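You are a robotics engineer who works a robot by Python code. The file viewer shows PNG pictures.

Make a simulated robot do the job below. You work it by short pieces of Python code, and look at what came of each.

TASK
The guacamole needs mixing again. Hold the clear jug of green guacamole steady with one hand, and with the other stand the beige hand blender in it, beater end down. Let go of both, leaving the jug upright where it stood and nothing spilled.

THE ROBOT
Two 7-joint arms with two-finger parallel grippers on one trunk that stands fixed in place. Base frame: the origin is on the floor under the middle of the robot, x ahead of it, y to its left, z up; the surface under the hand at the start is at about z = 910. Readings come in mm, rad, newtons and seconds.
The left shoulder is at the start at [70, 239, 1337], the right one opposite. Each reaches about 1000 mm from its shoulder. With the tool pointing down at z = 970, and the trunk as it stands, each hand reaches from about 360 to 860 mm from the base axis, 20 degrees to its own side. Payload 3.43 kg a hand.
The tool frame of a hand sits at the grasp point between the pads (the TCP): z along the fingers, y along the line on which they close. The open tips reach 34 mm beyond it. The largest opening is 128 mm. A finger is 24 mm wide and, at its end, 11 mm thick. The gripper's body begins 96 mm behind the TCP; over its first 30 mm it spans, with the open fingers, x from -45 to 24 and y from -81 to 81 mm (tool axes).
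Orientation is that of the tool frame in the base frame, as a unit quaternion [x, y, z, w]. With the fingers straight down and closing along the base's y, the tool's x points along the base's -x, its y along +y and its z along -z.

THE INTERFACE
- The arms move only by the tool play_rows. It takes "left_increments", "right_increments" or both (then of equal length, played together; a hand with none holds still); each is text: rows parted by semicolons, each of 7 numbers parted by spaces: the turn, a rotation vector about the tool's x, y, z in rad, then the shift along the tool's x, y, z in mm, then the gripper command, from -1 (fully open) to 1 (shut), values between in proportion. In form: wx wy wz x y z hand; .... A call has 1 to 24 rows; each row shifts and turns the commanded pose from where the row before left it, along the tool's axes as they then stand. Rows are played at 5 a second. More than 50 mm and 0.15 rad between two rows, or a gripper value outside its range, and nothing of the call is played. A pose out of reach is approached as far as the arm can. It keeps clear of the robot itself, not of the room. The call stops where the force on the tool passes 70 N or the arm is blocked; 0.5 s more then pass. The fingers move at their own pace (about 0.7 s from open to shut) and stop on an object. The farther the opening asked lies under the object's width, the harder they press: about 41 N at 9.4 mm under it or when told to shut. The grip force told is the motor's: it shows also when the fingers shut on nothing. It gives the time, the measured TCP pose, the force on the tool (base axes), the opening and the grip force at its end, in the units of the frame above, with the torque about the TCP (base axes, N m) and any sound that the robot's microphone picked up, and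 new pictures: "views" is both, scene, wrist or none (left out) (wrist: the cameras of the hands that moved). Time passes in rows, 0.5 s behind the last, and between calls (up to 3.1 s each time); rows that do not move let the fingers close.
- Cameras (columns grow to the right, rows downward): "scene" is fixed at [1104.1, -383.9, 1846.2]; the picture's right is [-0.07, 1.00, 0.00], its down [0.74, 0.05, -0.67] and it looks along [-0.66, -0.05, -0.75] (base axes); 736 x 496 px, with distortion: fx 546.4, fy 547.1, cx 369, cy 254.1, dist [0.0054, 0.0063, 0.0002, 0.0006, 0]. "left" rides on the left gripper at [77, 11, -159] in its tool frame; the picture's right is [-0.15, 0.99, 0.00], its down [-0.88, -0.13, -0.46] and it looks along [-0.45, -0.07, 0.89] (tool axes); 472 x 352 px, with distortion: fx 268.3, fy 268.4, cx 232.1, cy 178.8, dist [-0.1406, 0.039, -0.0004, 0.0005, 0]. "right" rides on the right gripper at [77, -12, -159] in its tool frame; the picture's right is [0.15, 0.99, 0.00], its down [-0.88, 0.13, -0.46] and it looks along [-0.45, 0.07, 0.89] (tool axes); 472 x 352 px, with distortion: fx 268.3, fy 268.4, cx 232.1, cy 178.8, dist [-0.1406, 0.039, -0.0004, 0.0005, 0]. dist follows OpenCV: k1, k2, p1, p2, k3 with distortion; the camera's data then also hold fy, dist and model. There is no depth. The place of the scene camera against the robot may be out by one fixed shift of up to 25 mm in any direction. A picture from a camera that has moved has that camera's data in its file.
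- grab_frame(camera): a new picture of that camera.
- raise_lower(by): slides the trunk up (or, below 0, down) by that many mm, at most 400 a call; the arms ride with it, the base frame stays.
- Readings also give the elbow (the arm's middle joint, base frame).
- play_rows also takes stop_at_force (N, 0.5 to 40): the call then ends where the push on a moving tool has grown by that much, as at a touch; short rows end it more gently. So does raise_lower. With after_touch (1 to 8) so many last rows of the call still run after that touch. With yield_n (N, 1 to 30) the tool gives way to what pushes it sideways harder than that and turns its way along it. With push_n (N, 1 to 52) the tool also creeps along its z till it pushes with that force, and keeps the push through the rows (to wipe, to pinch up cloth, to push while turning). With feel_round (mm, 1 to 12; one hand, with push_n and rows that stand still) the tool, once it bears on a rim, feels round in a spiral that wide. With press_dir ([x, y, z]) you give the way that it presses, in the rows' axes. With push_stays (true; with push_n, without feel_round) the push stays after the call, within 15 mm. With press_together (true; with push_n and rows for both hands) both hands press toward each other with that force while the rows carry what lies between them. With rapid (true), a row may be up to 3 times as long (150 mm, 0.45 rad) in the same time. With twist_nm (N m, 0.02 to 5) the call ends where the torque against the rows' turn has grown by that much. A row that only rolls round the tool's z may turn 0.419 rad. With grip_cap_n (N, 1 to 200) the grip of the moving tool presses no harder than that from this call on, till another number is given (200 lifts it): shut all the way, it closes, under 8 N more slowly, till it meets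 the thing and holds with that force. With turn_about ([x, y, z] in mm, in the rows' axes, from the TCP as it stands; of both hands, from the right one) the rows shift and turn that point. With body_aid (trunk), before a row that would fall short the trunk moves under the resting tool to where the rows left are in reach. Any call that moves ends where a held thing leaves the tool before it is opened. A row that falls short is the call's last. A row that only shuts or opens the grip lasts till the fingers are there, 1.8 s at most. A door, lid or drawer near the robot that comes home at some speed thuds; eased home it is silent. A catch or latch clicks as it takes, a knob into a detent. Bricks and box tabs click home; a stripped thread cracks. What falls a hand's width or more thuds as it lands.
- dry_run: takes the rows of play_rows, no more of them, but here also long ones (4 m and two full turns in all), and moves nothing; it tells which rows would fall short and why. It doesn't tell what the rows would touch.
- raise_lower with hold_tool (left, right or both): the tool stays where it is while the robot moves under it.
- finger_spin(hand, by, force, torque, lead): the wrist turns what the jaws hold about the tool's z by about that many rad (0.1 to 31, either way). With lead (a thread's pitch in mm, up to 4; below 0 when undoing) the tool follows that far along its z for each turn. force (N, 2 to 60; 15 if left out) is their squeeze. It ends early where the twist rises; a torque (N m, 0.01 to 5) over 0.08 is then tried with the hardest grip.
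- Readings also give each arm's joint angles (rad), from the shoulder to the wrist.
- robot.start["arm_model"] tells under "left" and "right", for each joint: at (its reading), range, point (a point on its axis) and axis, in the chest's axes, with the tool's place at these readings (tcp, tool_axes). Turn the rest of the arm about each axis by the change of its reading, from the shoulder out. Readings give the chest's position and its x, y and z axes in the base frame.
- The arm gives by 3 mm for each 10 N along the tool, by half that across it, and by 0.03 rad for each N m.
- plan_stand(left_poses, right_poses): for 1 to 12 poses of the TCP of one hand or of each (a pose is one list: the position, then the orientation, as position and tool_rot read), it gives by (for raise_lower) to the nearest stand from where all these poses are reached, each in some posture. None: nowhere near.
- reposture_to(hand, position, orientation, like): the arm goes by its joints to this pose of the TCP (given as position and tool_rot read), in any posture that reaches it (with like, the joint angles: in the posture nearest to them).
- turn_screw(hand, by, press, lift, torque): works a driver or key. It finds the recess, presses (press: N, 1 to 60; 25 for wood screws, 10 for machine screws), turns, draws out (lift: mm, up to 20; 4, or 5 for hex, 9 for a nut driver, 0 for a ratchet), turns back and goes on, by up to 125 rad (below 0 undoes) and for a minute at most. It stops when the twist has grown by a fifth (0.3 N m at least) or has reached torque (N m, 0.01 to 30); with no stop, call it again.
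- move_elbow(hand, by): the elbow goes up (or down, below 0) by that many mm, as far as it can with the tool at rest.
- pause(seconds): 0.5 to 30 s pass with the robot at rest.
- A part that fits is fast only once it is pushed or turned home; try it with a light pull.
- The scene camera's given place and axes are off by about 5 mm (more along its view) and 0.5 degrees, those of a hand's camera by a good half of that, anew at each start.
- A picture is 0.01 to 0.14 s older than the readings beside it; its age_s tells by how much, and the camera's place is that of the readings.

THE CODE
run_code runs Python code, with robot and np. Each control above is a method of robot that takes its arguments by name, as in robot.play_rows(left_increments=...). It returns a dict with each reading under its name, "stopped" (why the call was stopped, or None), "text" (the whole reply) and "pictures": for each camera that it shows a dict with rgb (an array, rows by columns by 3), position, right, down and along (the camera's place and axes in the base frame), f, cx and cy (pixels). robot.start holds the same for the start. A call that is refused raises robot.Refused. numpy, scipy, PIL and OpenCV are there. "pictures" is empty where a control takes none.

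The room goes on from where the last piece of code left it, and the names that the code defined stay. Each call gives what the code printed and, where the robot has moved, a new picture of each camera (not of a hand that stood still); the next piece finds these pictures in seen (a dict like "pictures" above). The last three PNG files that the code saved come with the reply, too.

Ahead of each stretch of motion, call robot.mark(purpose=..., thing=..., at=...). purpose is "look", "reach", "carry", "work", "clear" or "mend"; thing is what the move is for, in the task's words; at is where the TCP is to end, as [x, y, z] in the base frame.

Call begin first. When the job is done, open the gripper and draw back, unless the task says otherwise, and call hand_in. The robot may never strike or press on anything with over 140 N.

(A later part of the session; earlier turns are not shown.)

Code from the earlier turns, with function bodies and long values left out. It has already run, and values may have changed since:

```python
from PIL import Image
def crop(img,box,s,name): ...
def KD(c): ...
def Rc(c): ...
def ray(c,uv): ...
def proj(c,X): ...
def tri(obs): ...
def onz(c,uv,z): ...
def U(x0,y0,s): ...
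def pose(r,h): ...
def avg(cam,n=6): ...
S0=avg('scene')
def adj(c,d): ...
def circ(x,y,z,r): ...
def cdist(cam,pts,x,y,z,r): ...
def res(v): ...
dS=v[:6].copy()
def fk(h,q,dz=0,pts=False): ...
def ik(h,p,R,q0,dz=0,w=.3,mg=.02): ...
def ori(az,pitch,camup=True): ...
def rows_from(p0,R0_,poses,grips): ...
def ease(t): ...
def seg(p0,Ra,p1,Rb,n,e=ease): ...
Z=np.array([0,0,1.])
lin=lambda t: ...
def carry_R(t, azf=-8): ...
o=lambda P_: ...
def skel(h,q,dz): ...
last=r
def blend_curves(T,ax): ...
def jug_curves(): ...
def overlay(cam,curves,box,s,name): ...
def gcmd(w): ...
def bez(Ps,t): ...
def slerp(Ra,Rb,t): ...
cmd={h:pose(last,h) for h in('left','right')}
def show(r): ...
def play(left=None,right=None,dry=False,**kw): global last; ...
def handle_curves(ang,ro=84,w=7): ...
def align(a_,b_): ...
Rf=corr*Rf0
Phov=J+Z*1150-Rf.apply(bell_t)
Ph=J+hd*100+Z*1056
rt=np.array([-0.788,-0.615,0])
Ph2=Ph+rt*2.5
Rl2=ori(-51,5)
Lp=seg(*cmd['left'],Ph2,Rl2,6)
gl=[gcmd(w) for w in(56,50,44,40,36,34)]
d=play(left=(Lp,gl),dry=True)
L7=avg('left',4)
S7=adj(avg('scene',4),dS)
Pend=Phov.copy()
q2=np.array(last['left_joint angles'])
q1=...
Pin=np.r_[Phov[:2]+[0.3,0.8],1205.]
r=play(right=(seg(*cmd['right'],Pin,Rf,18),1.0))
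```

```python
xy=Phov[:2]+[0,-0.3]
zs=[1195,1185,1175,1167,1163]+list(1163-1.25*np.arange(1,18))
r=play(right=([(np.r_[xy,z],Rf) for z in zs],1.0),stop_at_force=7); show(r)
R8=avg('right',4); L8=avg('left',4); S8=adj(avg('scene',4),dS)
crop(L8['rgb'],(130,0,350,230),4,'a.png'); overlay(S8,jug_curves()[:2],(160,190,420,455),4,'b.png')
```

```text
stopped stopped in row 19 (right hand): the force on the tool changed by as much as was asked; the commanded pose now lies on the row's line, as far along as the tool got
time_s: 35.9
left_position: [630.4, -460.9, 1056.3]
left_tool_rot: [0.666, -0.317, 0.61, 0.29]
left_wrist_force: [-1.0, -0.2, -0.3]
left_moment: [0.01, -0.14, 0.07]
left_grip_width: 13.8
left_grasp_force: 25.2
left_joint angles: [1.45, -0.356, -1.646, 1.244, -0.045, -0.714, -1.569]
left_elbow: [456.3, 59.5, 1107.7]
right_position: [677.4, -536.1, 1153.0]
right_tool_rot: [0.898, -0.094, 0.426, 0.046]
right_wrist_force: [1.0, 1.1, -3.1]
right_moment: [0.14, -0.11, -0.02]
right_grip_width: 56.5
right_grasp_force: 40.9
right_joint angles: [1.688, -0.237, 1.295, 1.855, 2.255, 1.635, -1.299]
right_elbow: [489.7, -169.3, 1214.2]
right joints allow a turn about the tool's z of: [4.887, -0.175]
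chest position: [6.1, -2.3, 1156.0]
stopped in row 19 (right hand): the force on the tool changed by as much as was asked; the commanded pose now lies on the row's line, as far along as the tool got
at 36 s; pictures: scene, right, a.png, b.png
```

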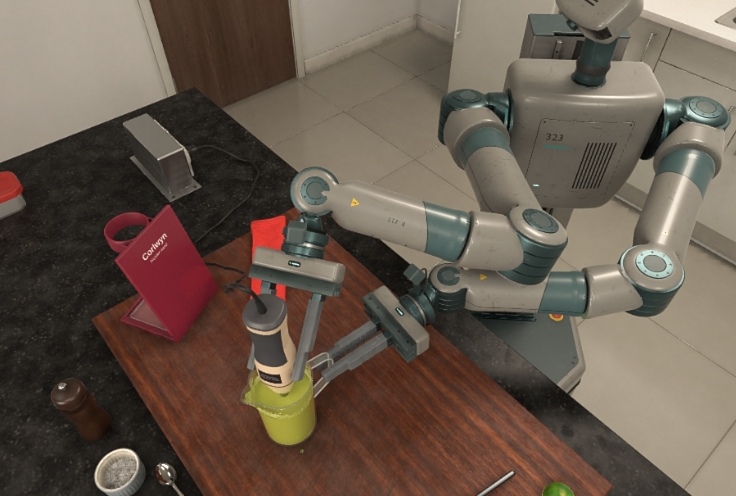

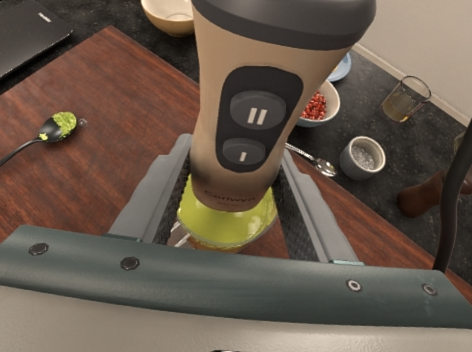

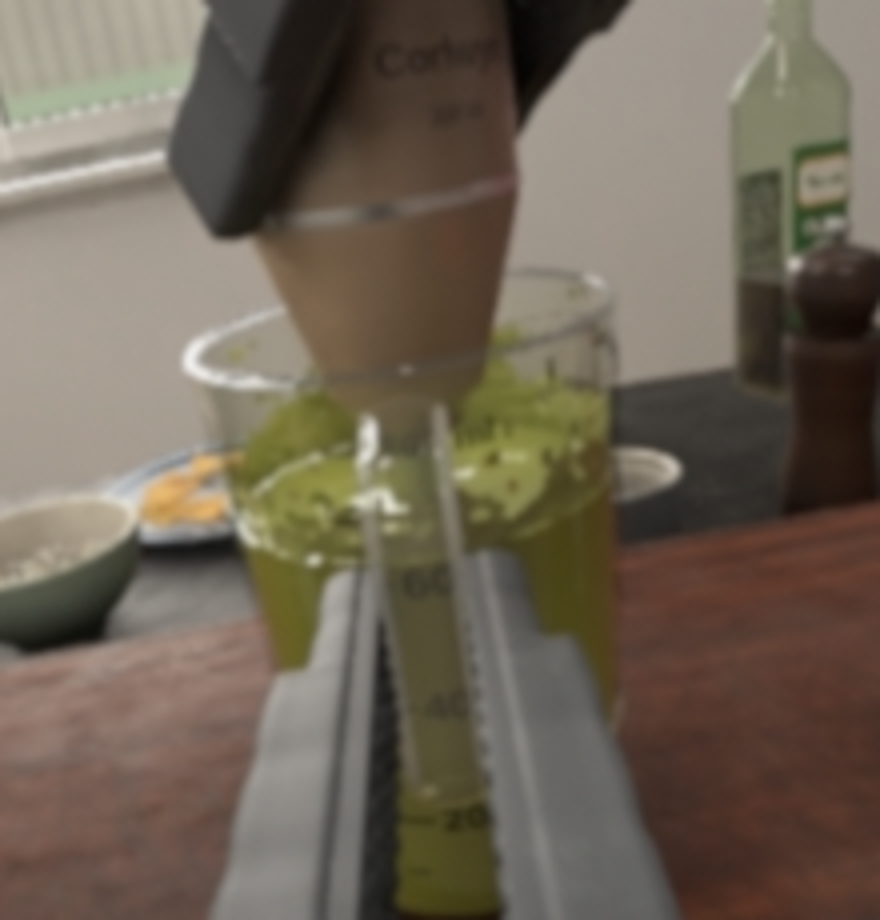

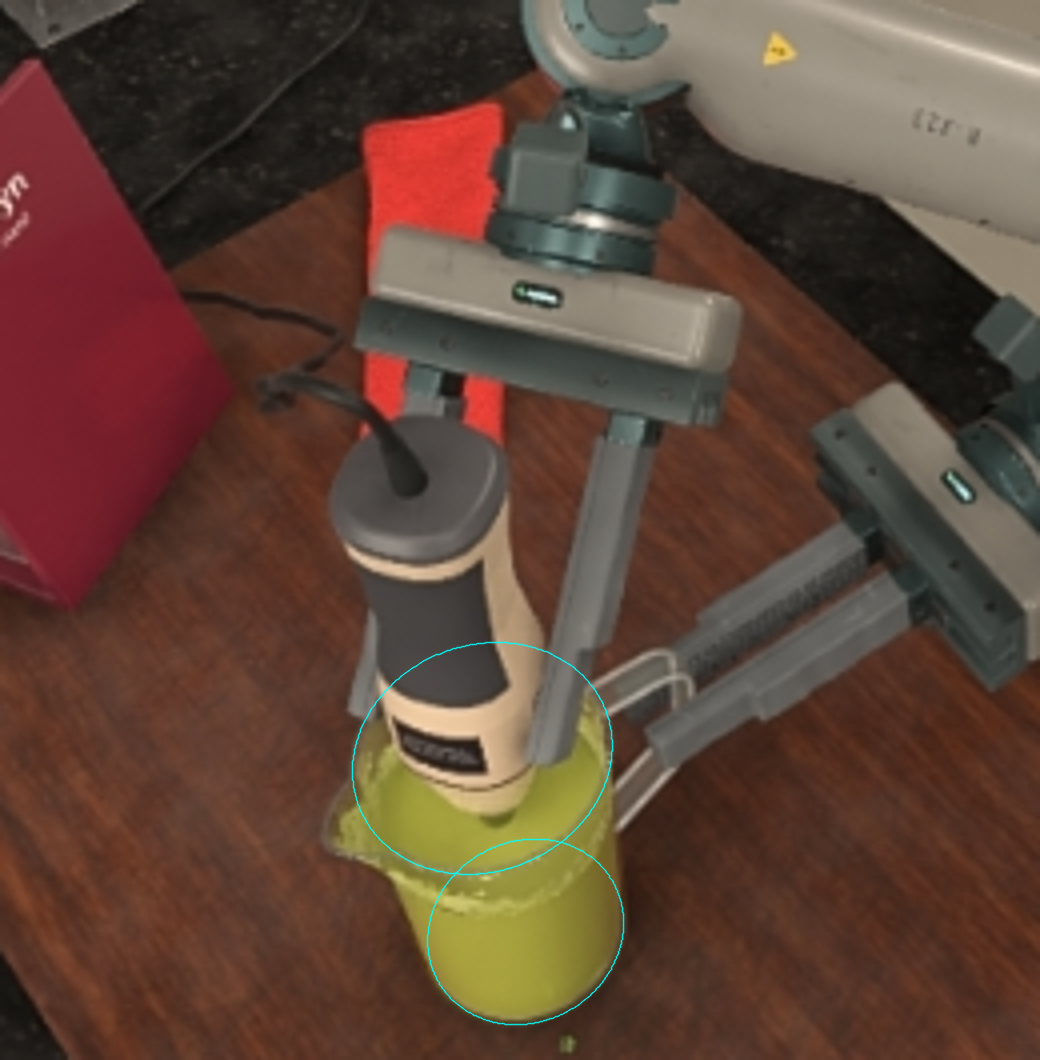

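```python
cmd['right']=(np.r_[xy,1151.],Rf)
robot.mark(purpose='clear',thing='beige hand blender',at=[float(x) for x in last['right_position']])
ws=[52,56,60,64,68,72,76,76]
r=play(right=([cmd['right']]*len(ws),[gcmd(w) for w in ws])); show(r)
L9=avg('left',3); S9=adj(avg('scene',3),dS)
crop(L9['rgb'],(130,0,350,230),4,'a.png'); overlay(S9,jug_curves()[:2],(160,190,420,455),4,'b.png')
```

```text
stopped None
time_s: 39.2
left_position: [630.4, -460.9, 1056.3]
left_tool_rot: [0.666, -0.317, 0.61, 0.29]
left_wrist_force: [0.1, 0.9, 0.9]
left_mean force: [-0.1, 0.23, 0.03]
left_moment: [-0.05, -0.01, 0.0]
left_grip_width: 13.8
left_grasp_force: 25.1
left_joint angles: [1.45, -0.356, -1.646, 1.243, -0.045, -0.712, -1.569]
left_elbow: [456.3, 59.5, 1107.7]
right_position: [677.3, -535.9, 1151.9]
right_tool_rot: [0.898, -0.094, 0.426, 0.046]
right_wrist_force: [0.6, -0.1, 0.1]
right_mean force: [0.04, 0.09, -1.46]
right_moment: [0.03, 0.01, 0.01]
right_grip_width: 75.8
right_grasp_force: 0.1
right_joint angles: [1.688, -0.239, 1.295, 1.855, 2.255, 1.635, -1.297]
right_elbow: [489.7, -169.3, 1214.2]
right joints allow a turn about the tool's z of: [4.887, -0.175]
chest position: [5.8, -2.2, 1156.0]
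at 39 s; pictures: scene, right, a.png, b.png
```

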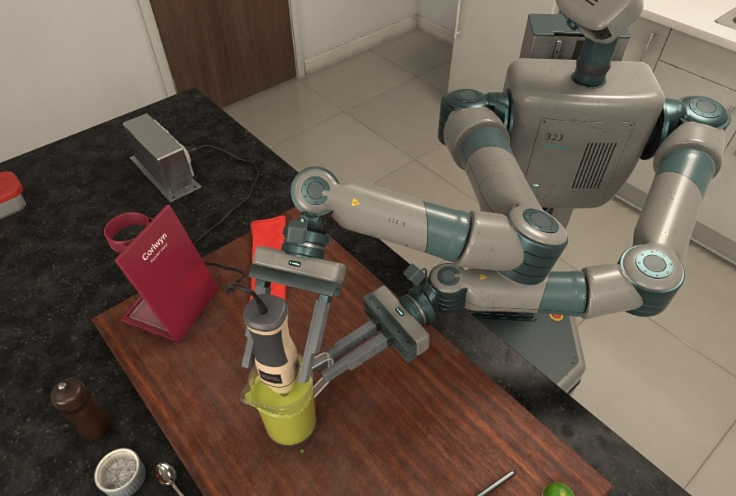

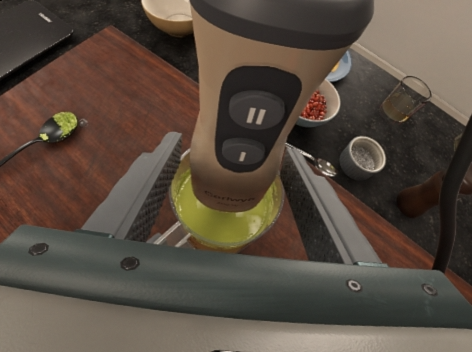

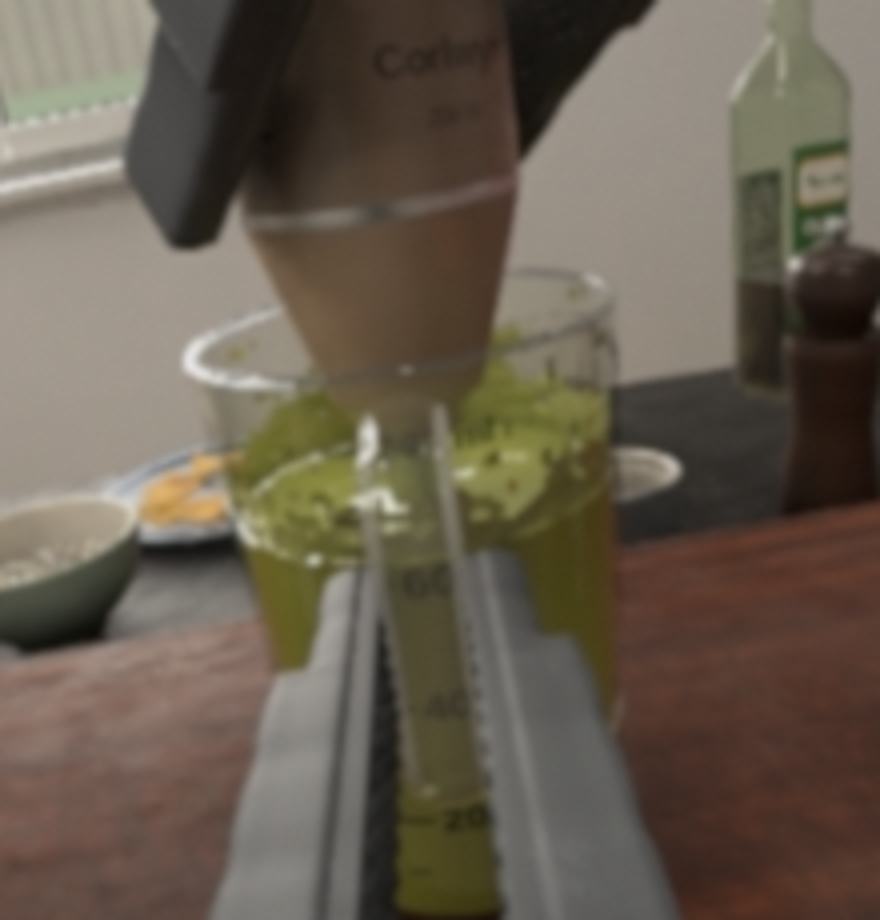

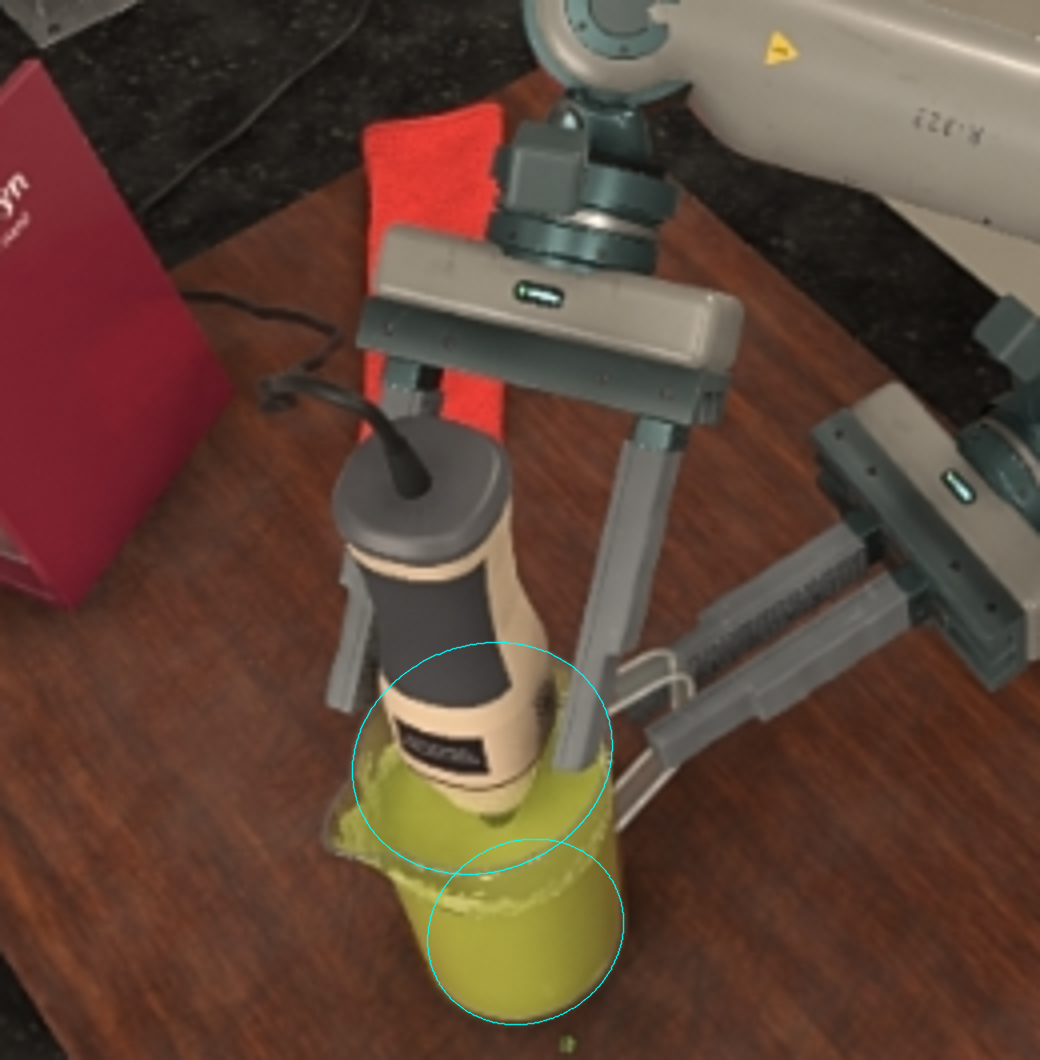

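```python
Pout=cmd['right'][0]-Rf.apply(Z)*165+Z*15
n=12; Rp=seg(*cmd['right'],Pout,Rf,n); gr=[gcmd(w) for w in[82,88,92,92,92,92,92,96,108,120,128,128]]
d=play(right=(Rp,gr),dry=True);print(d); assert 'every row' in d
robot.mark(purpose='clear',thing='beige hand blender',at=Pout.tolist())
r=play(right=(Rp,gr)); show(r)
Plout=Ph2-Rl2.apply(Z)*120
Lp=[cmd['left']]*2+seg(*cmd['left'],Plout,Rl2,9); gl=[gcmd(w) for w in[26,44,60,76,92,108,120,128,128,128,128]]
print(play(left=(Lp,gl),dry=True))
```

```text
every row is in reach
stopped None
time_s: 42.1
left_position: [630.4, -460.9, 1056.3]
left_tool_rot: [0.666, -0.317, 0.61, 0.29]
left_wrist_force: [-0.9, 0.3, 0.2]
left_moment: [0.05, -0.05, 0.02]
left_grip_width: 13.8
left_grasp_force: 25.0
left_joint angles: [1.45, -0.356, -1.646, 1.243, -0.044, -0.712, -1.569]
left_elbow: [459.5, 60.1, 1108.0]
right_position: [554.2, -509.4, 1270.6]
right_tool_rot: [0.898, -0.095, 0.427, 0.046]
right_wrist_force: [-1.1, 0.5, -0.4]
right_moment: [-0.02, 0.02, 0.01]
right_grip_width: 127.7
right_grasp_force: 0.1
right_joint angles: [1.967, -0.269, 1.183, 2.042, 1.911, 1.815, -1.475]
right_elbow: [454.2, -156.4, 1328.0]
right joints allow a turn about the tool's z of: [3.491, -1.571]
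chest position: [5.0, -2.6, 1156.0]
every row is in reach
at 42 s; pictures: scene, right
```

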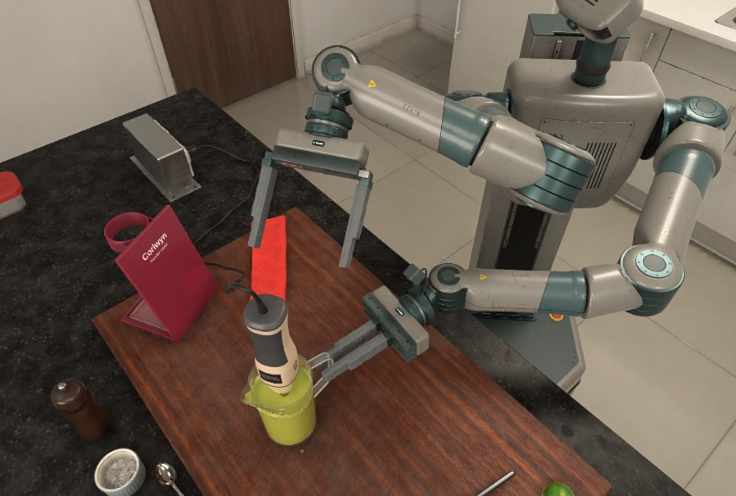

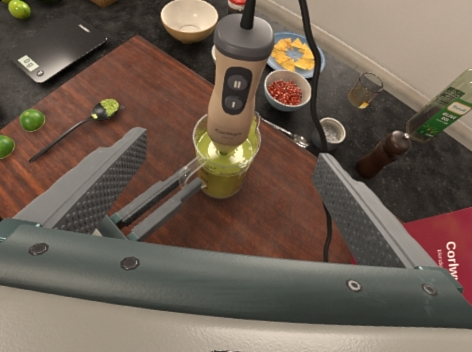

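```python
robot.mark(purpose='clear',thing='clear jug of green guacamole',at=Plout.tolist())
r=play(left=(Lp,gl)); show(r)
r=robot.pause(seconds=2)
SA=adj(avg('scene',4),dS); LA=avg('left',3); RA=avg('right',3)
overlay(SA,jug_curves()[:2],(160,190,420,470),4,'a.png')
Image.fromarray(np.vstack([S0['rgb'],np.clip(np.abs(SA['rgb'].astype(int)-S0['rgb'])*3,0,255).astype(np.uint8)])).save('b.png')
crop(RA['rgb'],(140,0,350,220),5,'c.png')
```

```text
stopped None
time_s: 45.8
left_position: [554.9, -368.1, 1067.1]
left_tool_rot: [0.666, -0.317, 0.608, 0.293]
left_wrist_force: [0.1, -0.4, 0.9]
left_moment: [0.01, -0.02, 0.04]
left_grip_width: 127.6
left_grasp_force: 0.1
left_joint angles: [1.459, -0.15, -1.648, 1.756, -0.044, -1.019, -1.576]
left_elbow: [485.7, 145.9, 1105.3]
right_position: [554.1, -509.2, 1270.6]
right_tool_rot: [0.898, -0.095, 0.427, 0.046]
right_wrist_force: [0.6, 0.3, 0.1]
right_moment: [-0.04, -0.01, 0.03]
right_grip_width: 127.7
right_grasp_force: 0.1
right_joint angles: [1.967, -0.269, 1.183, 2.04, 1.911, 1.815, -1.475]
right_elbow: [454.2, -156.7, 1329.2]
left joints allow a turn about the tool's z of: [1.571, -1.745]
chest position: [5.4, -1.3, 1156.4]
at 48 s; pictures: scene, left, a.png, b.png, c.png
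```

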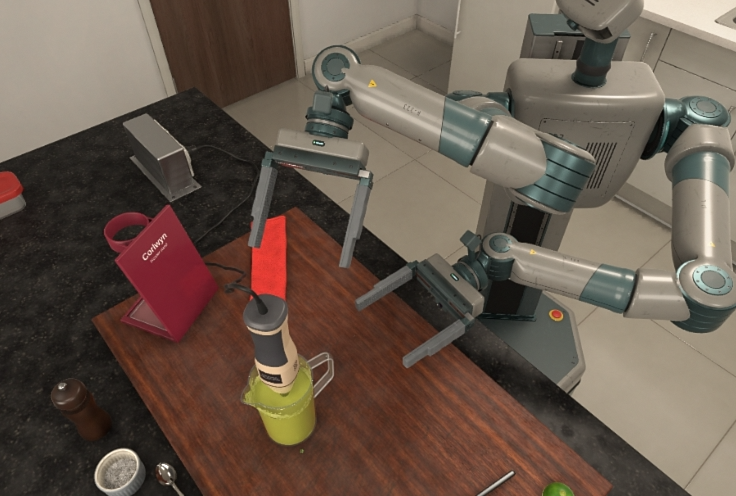

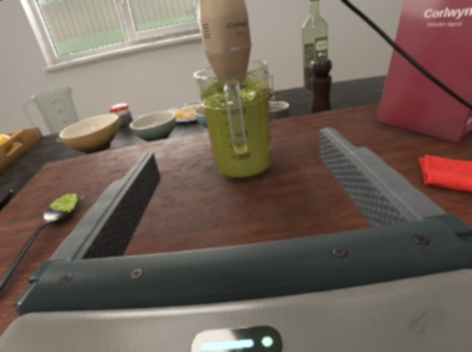

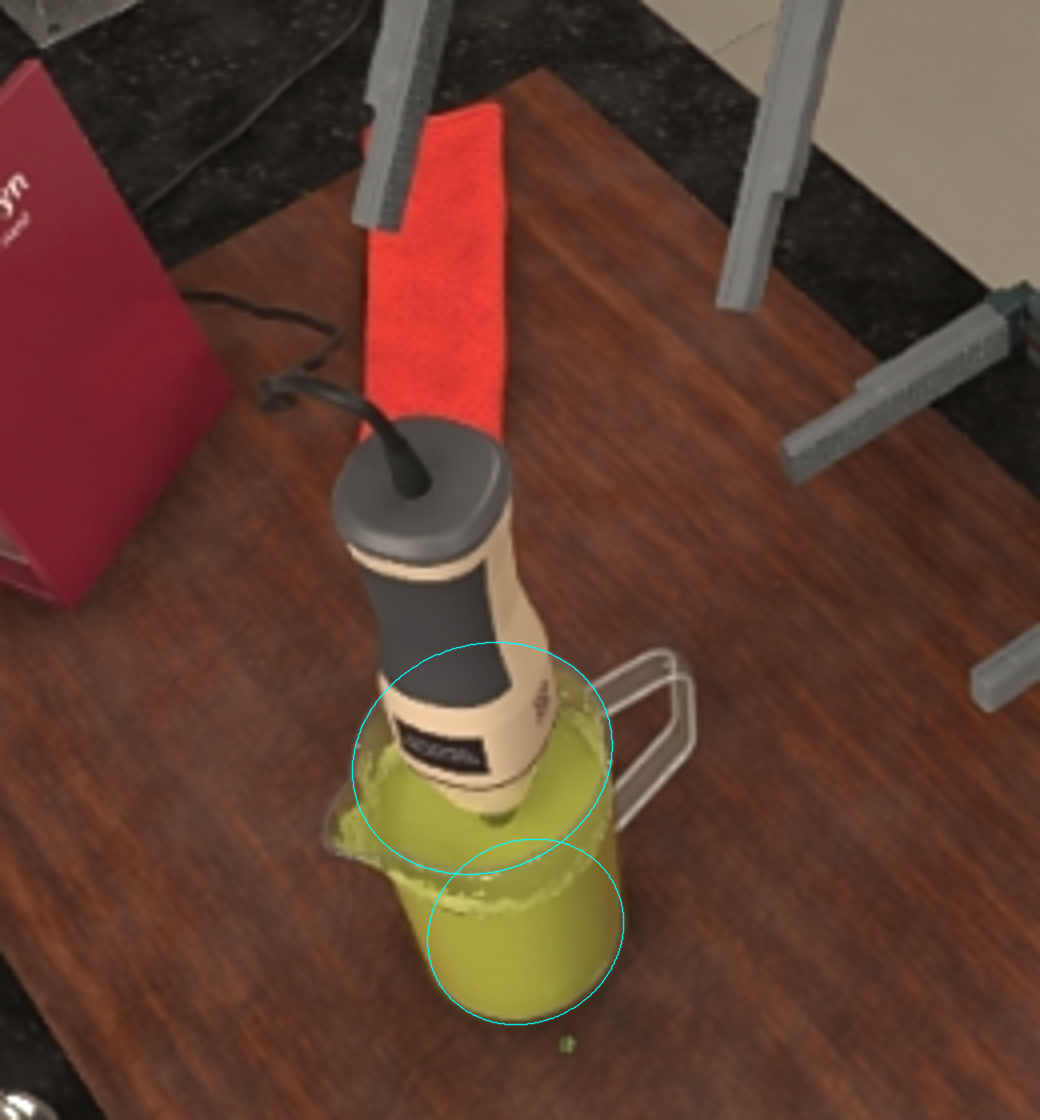

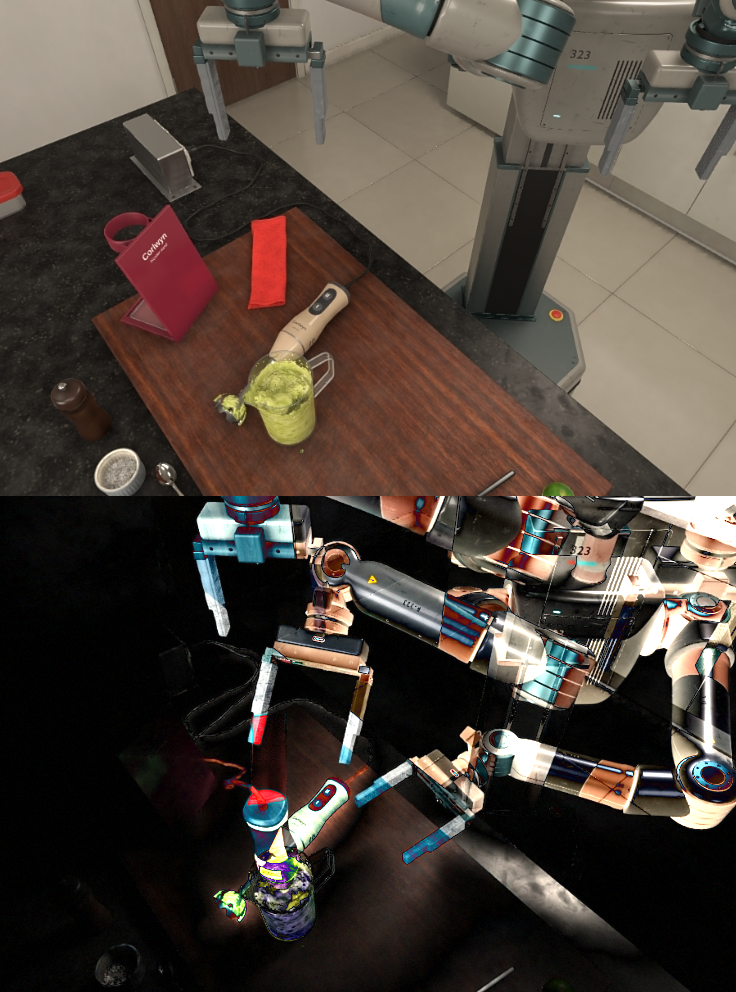

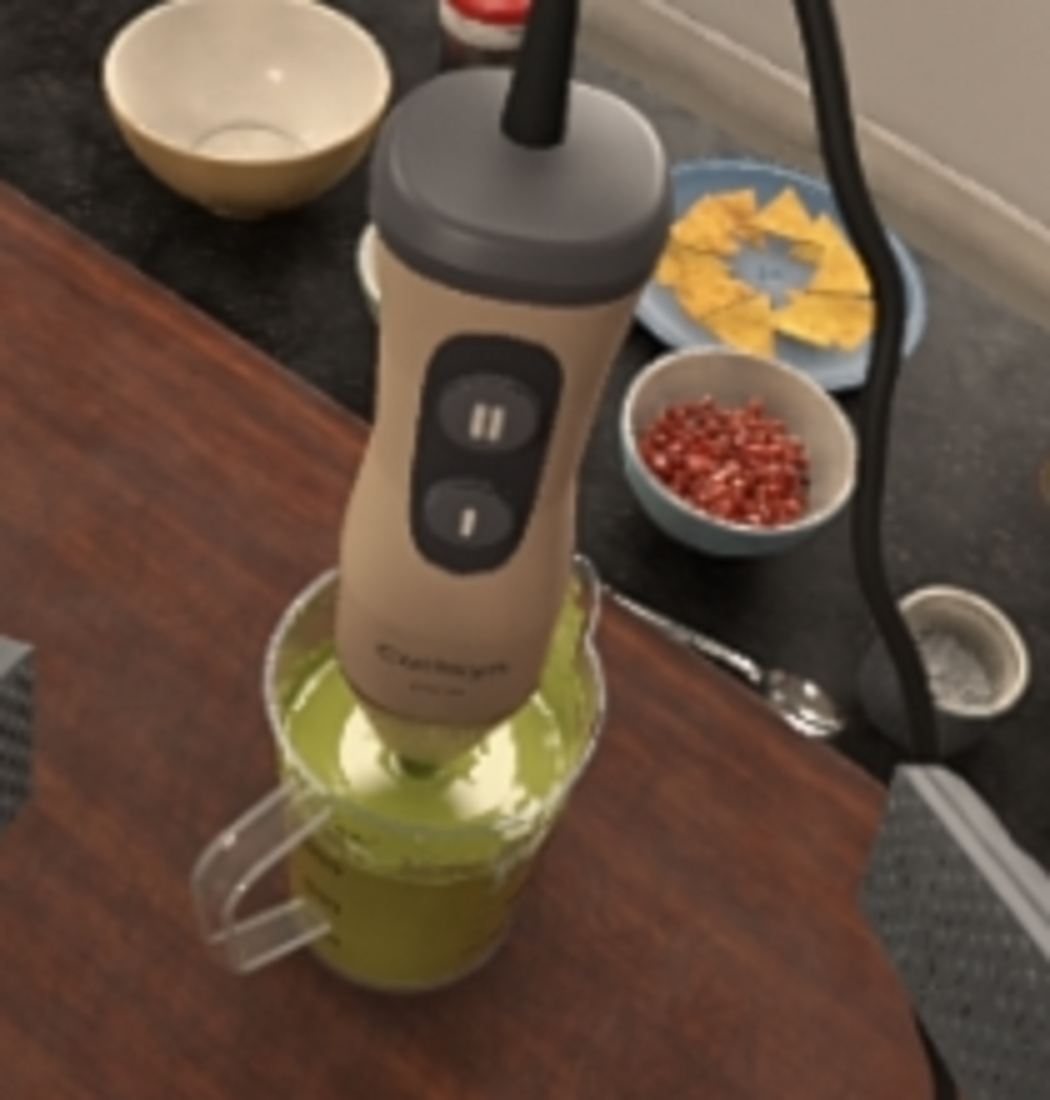

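Request:
hand_in()

```text
Handed in.
```

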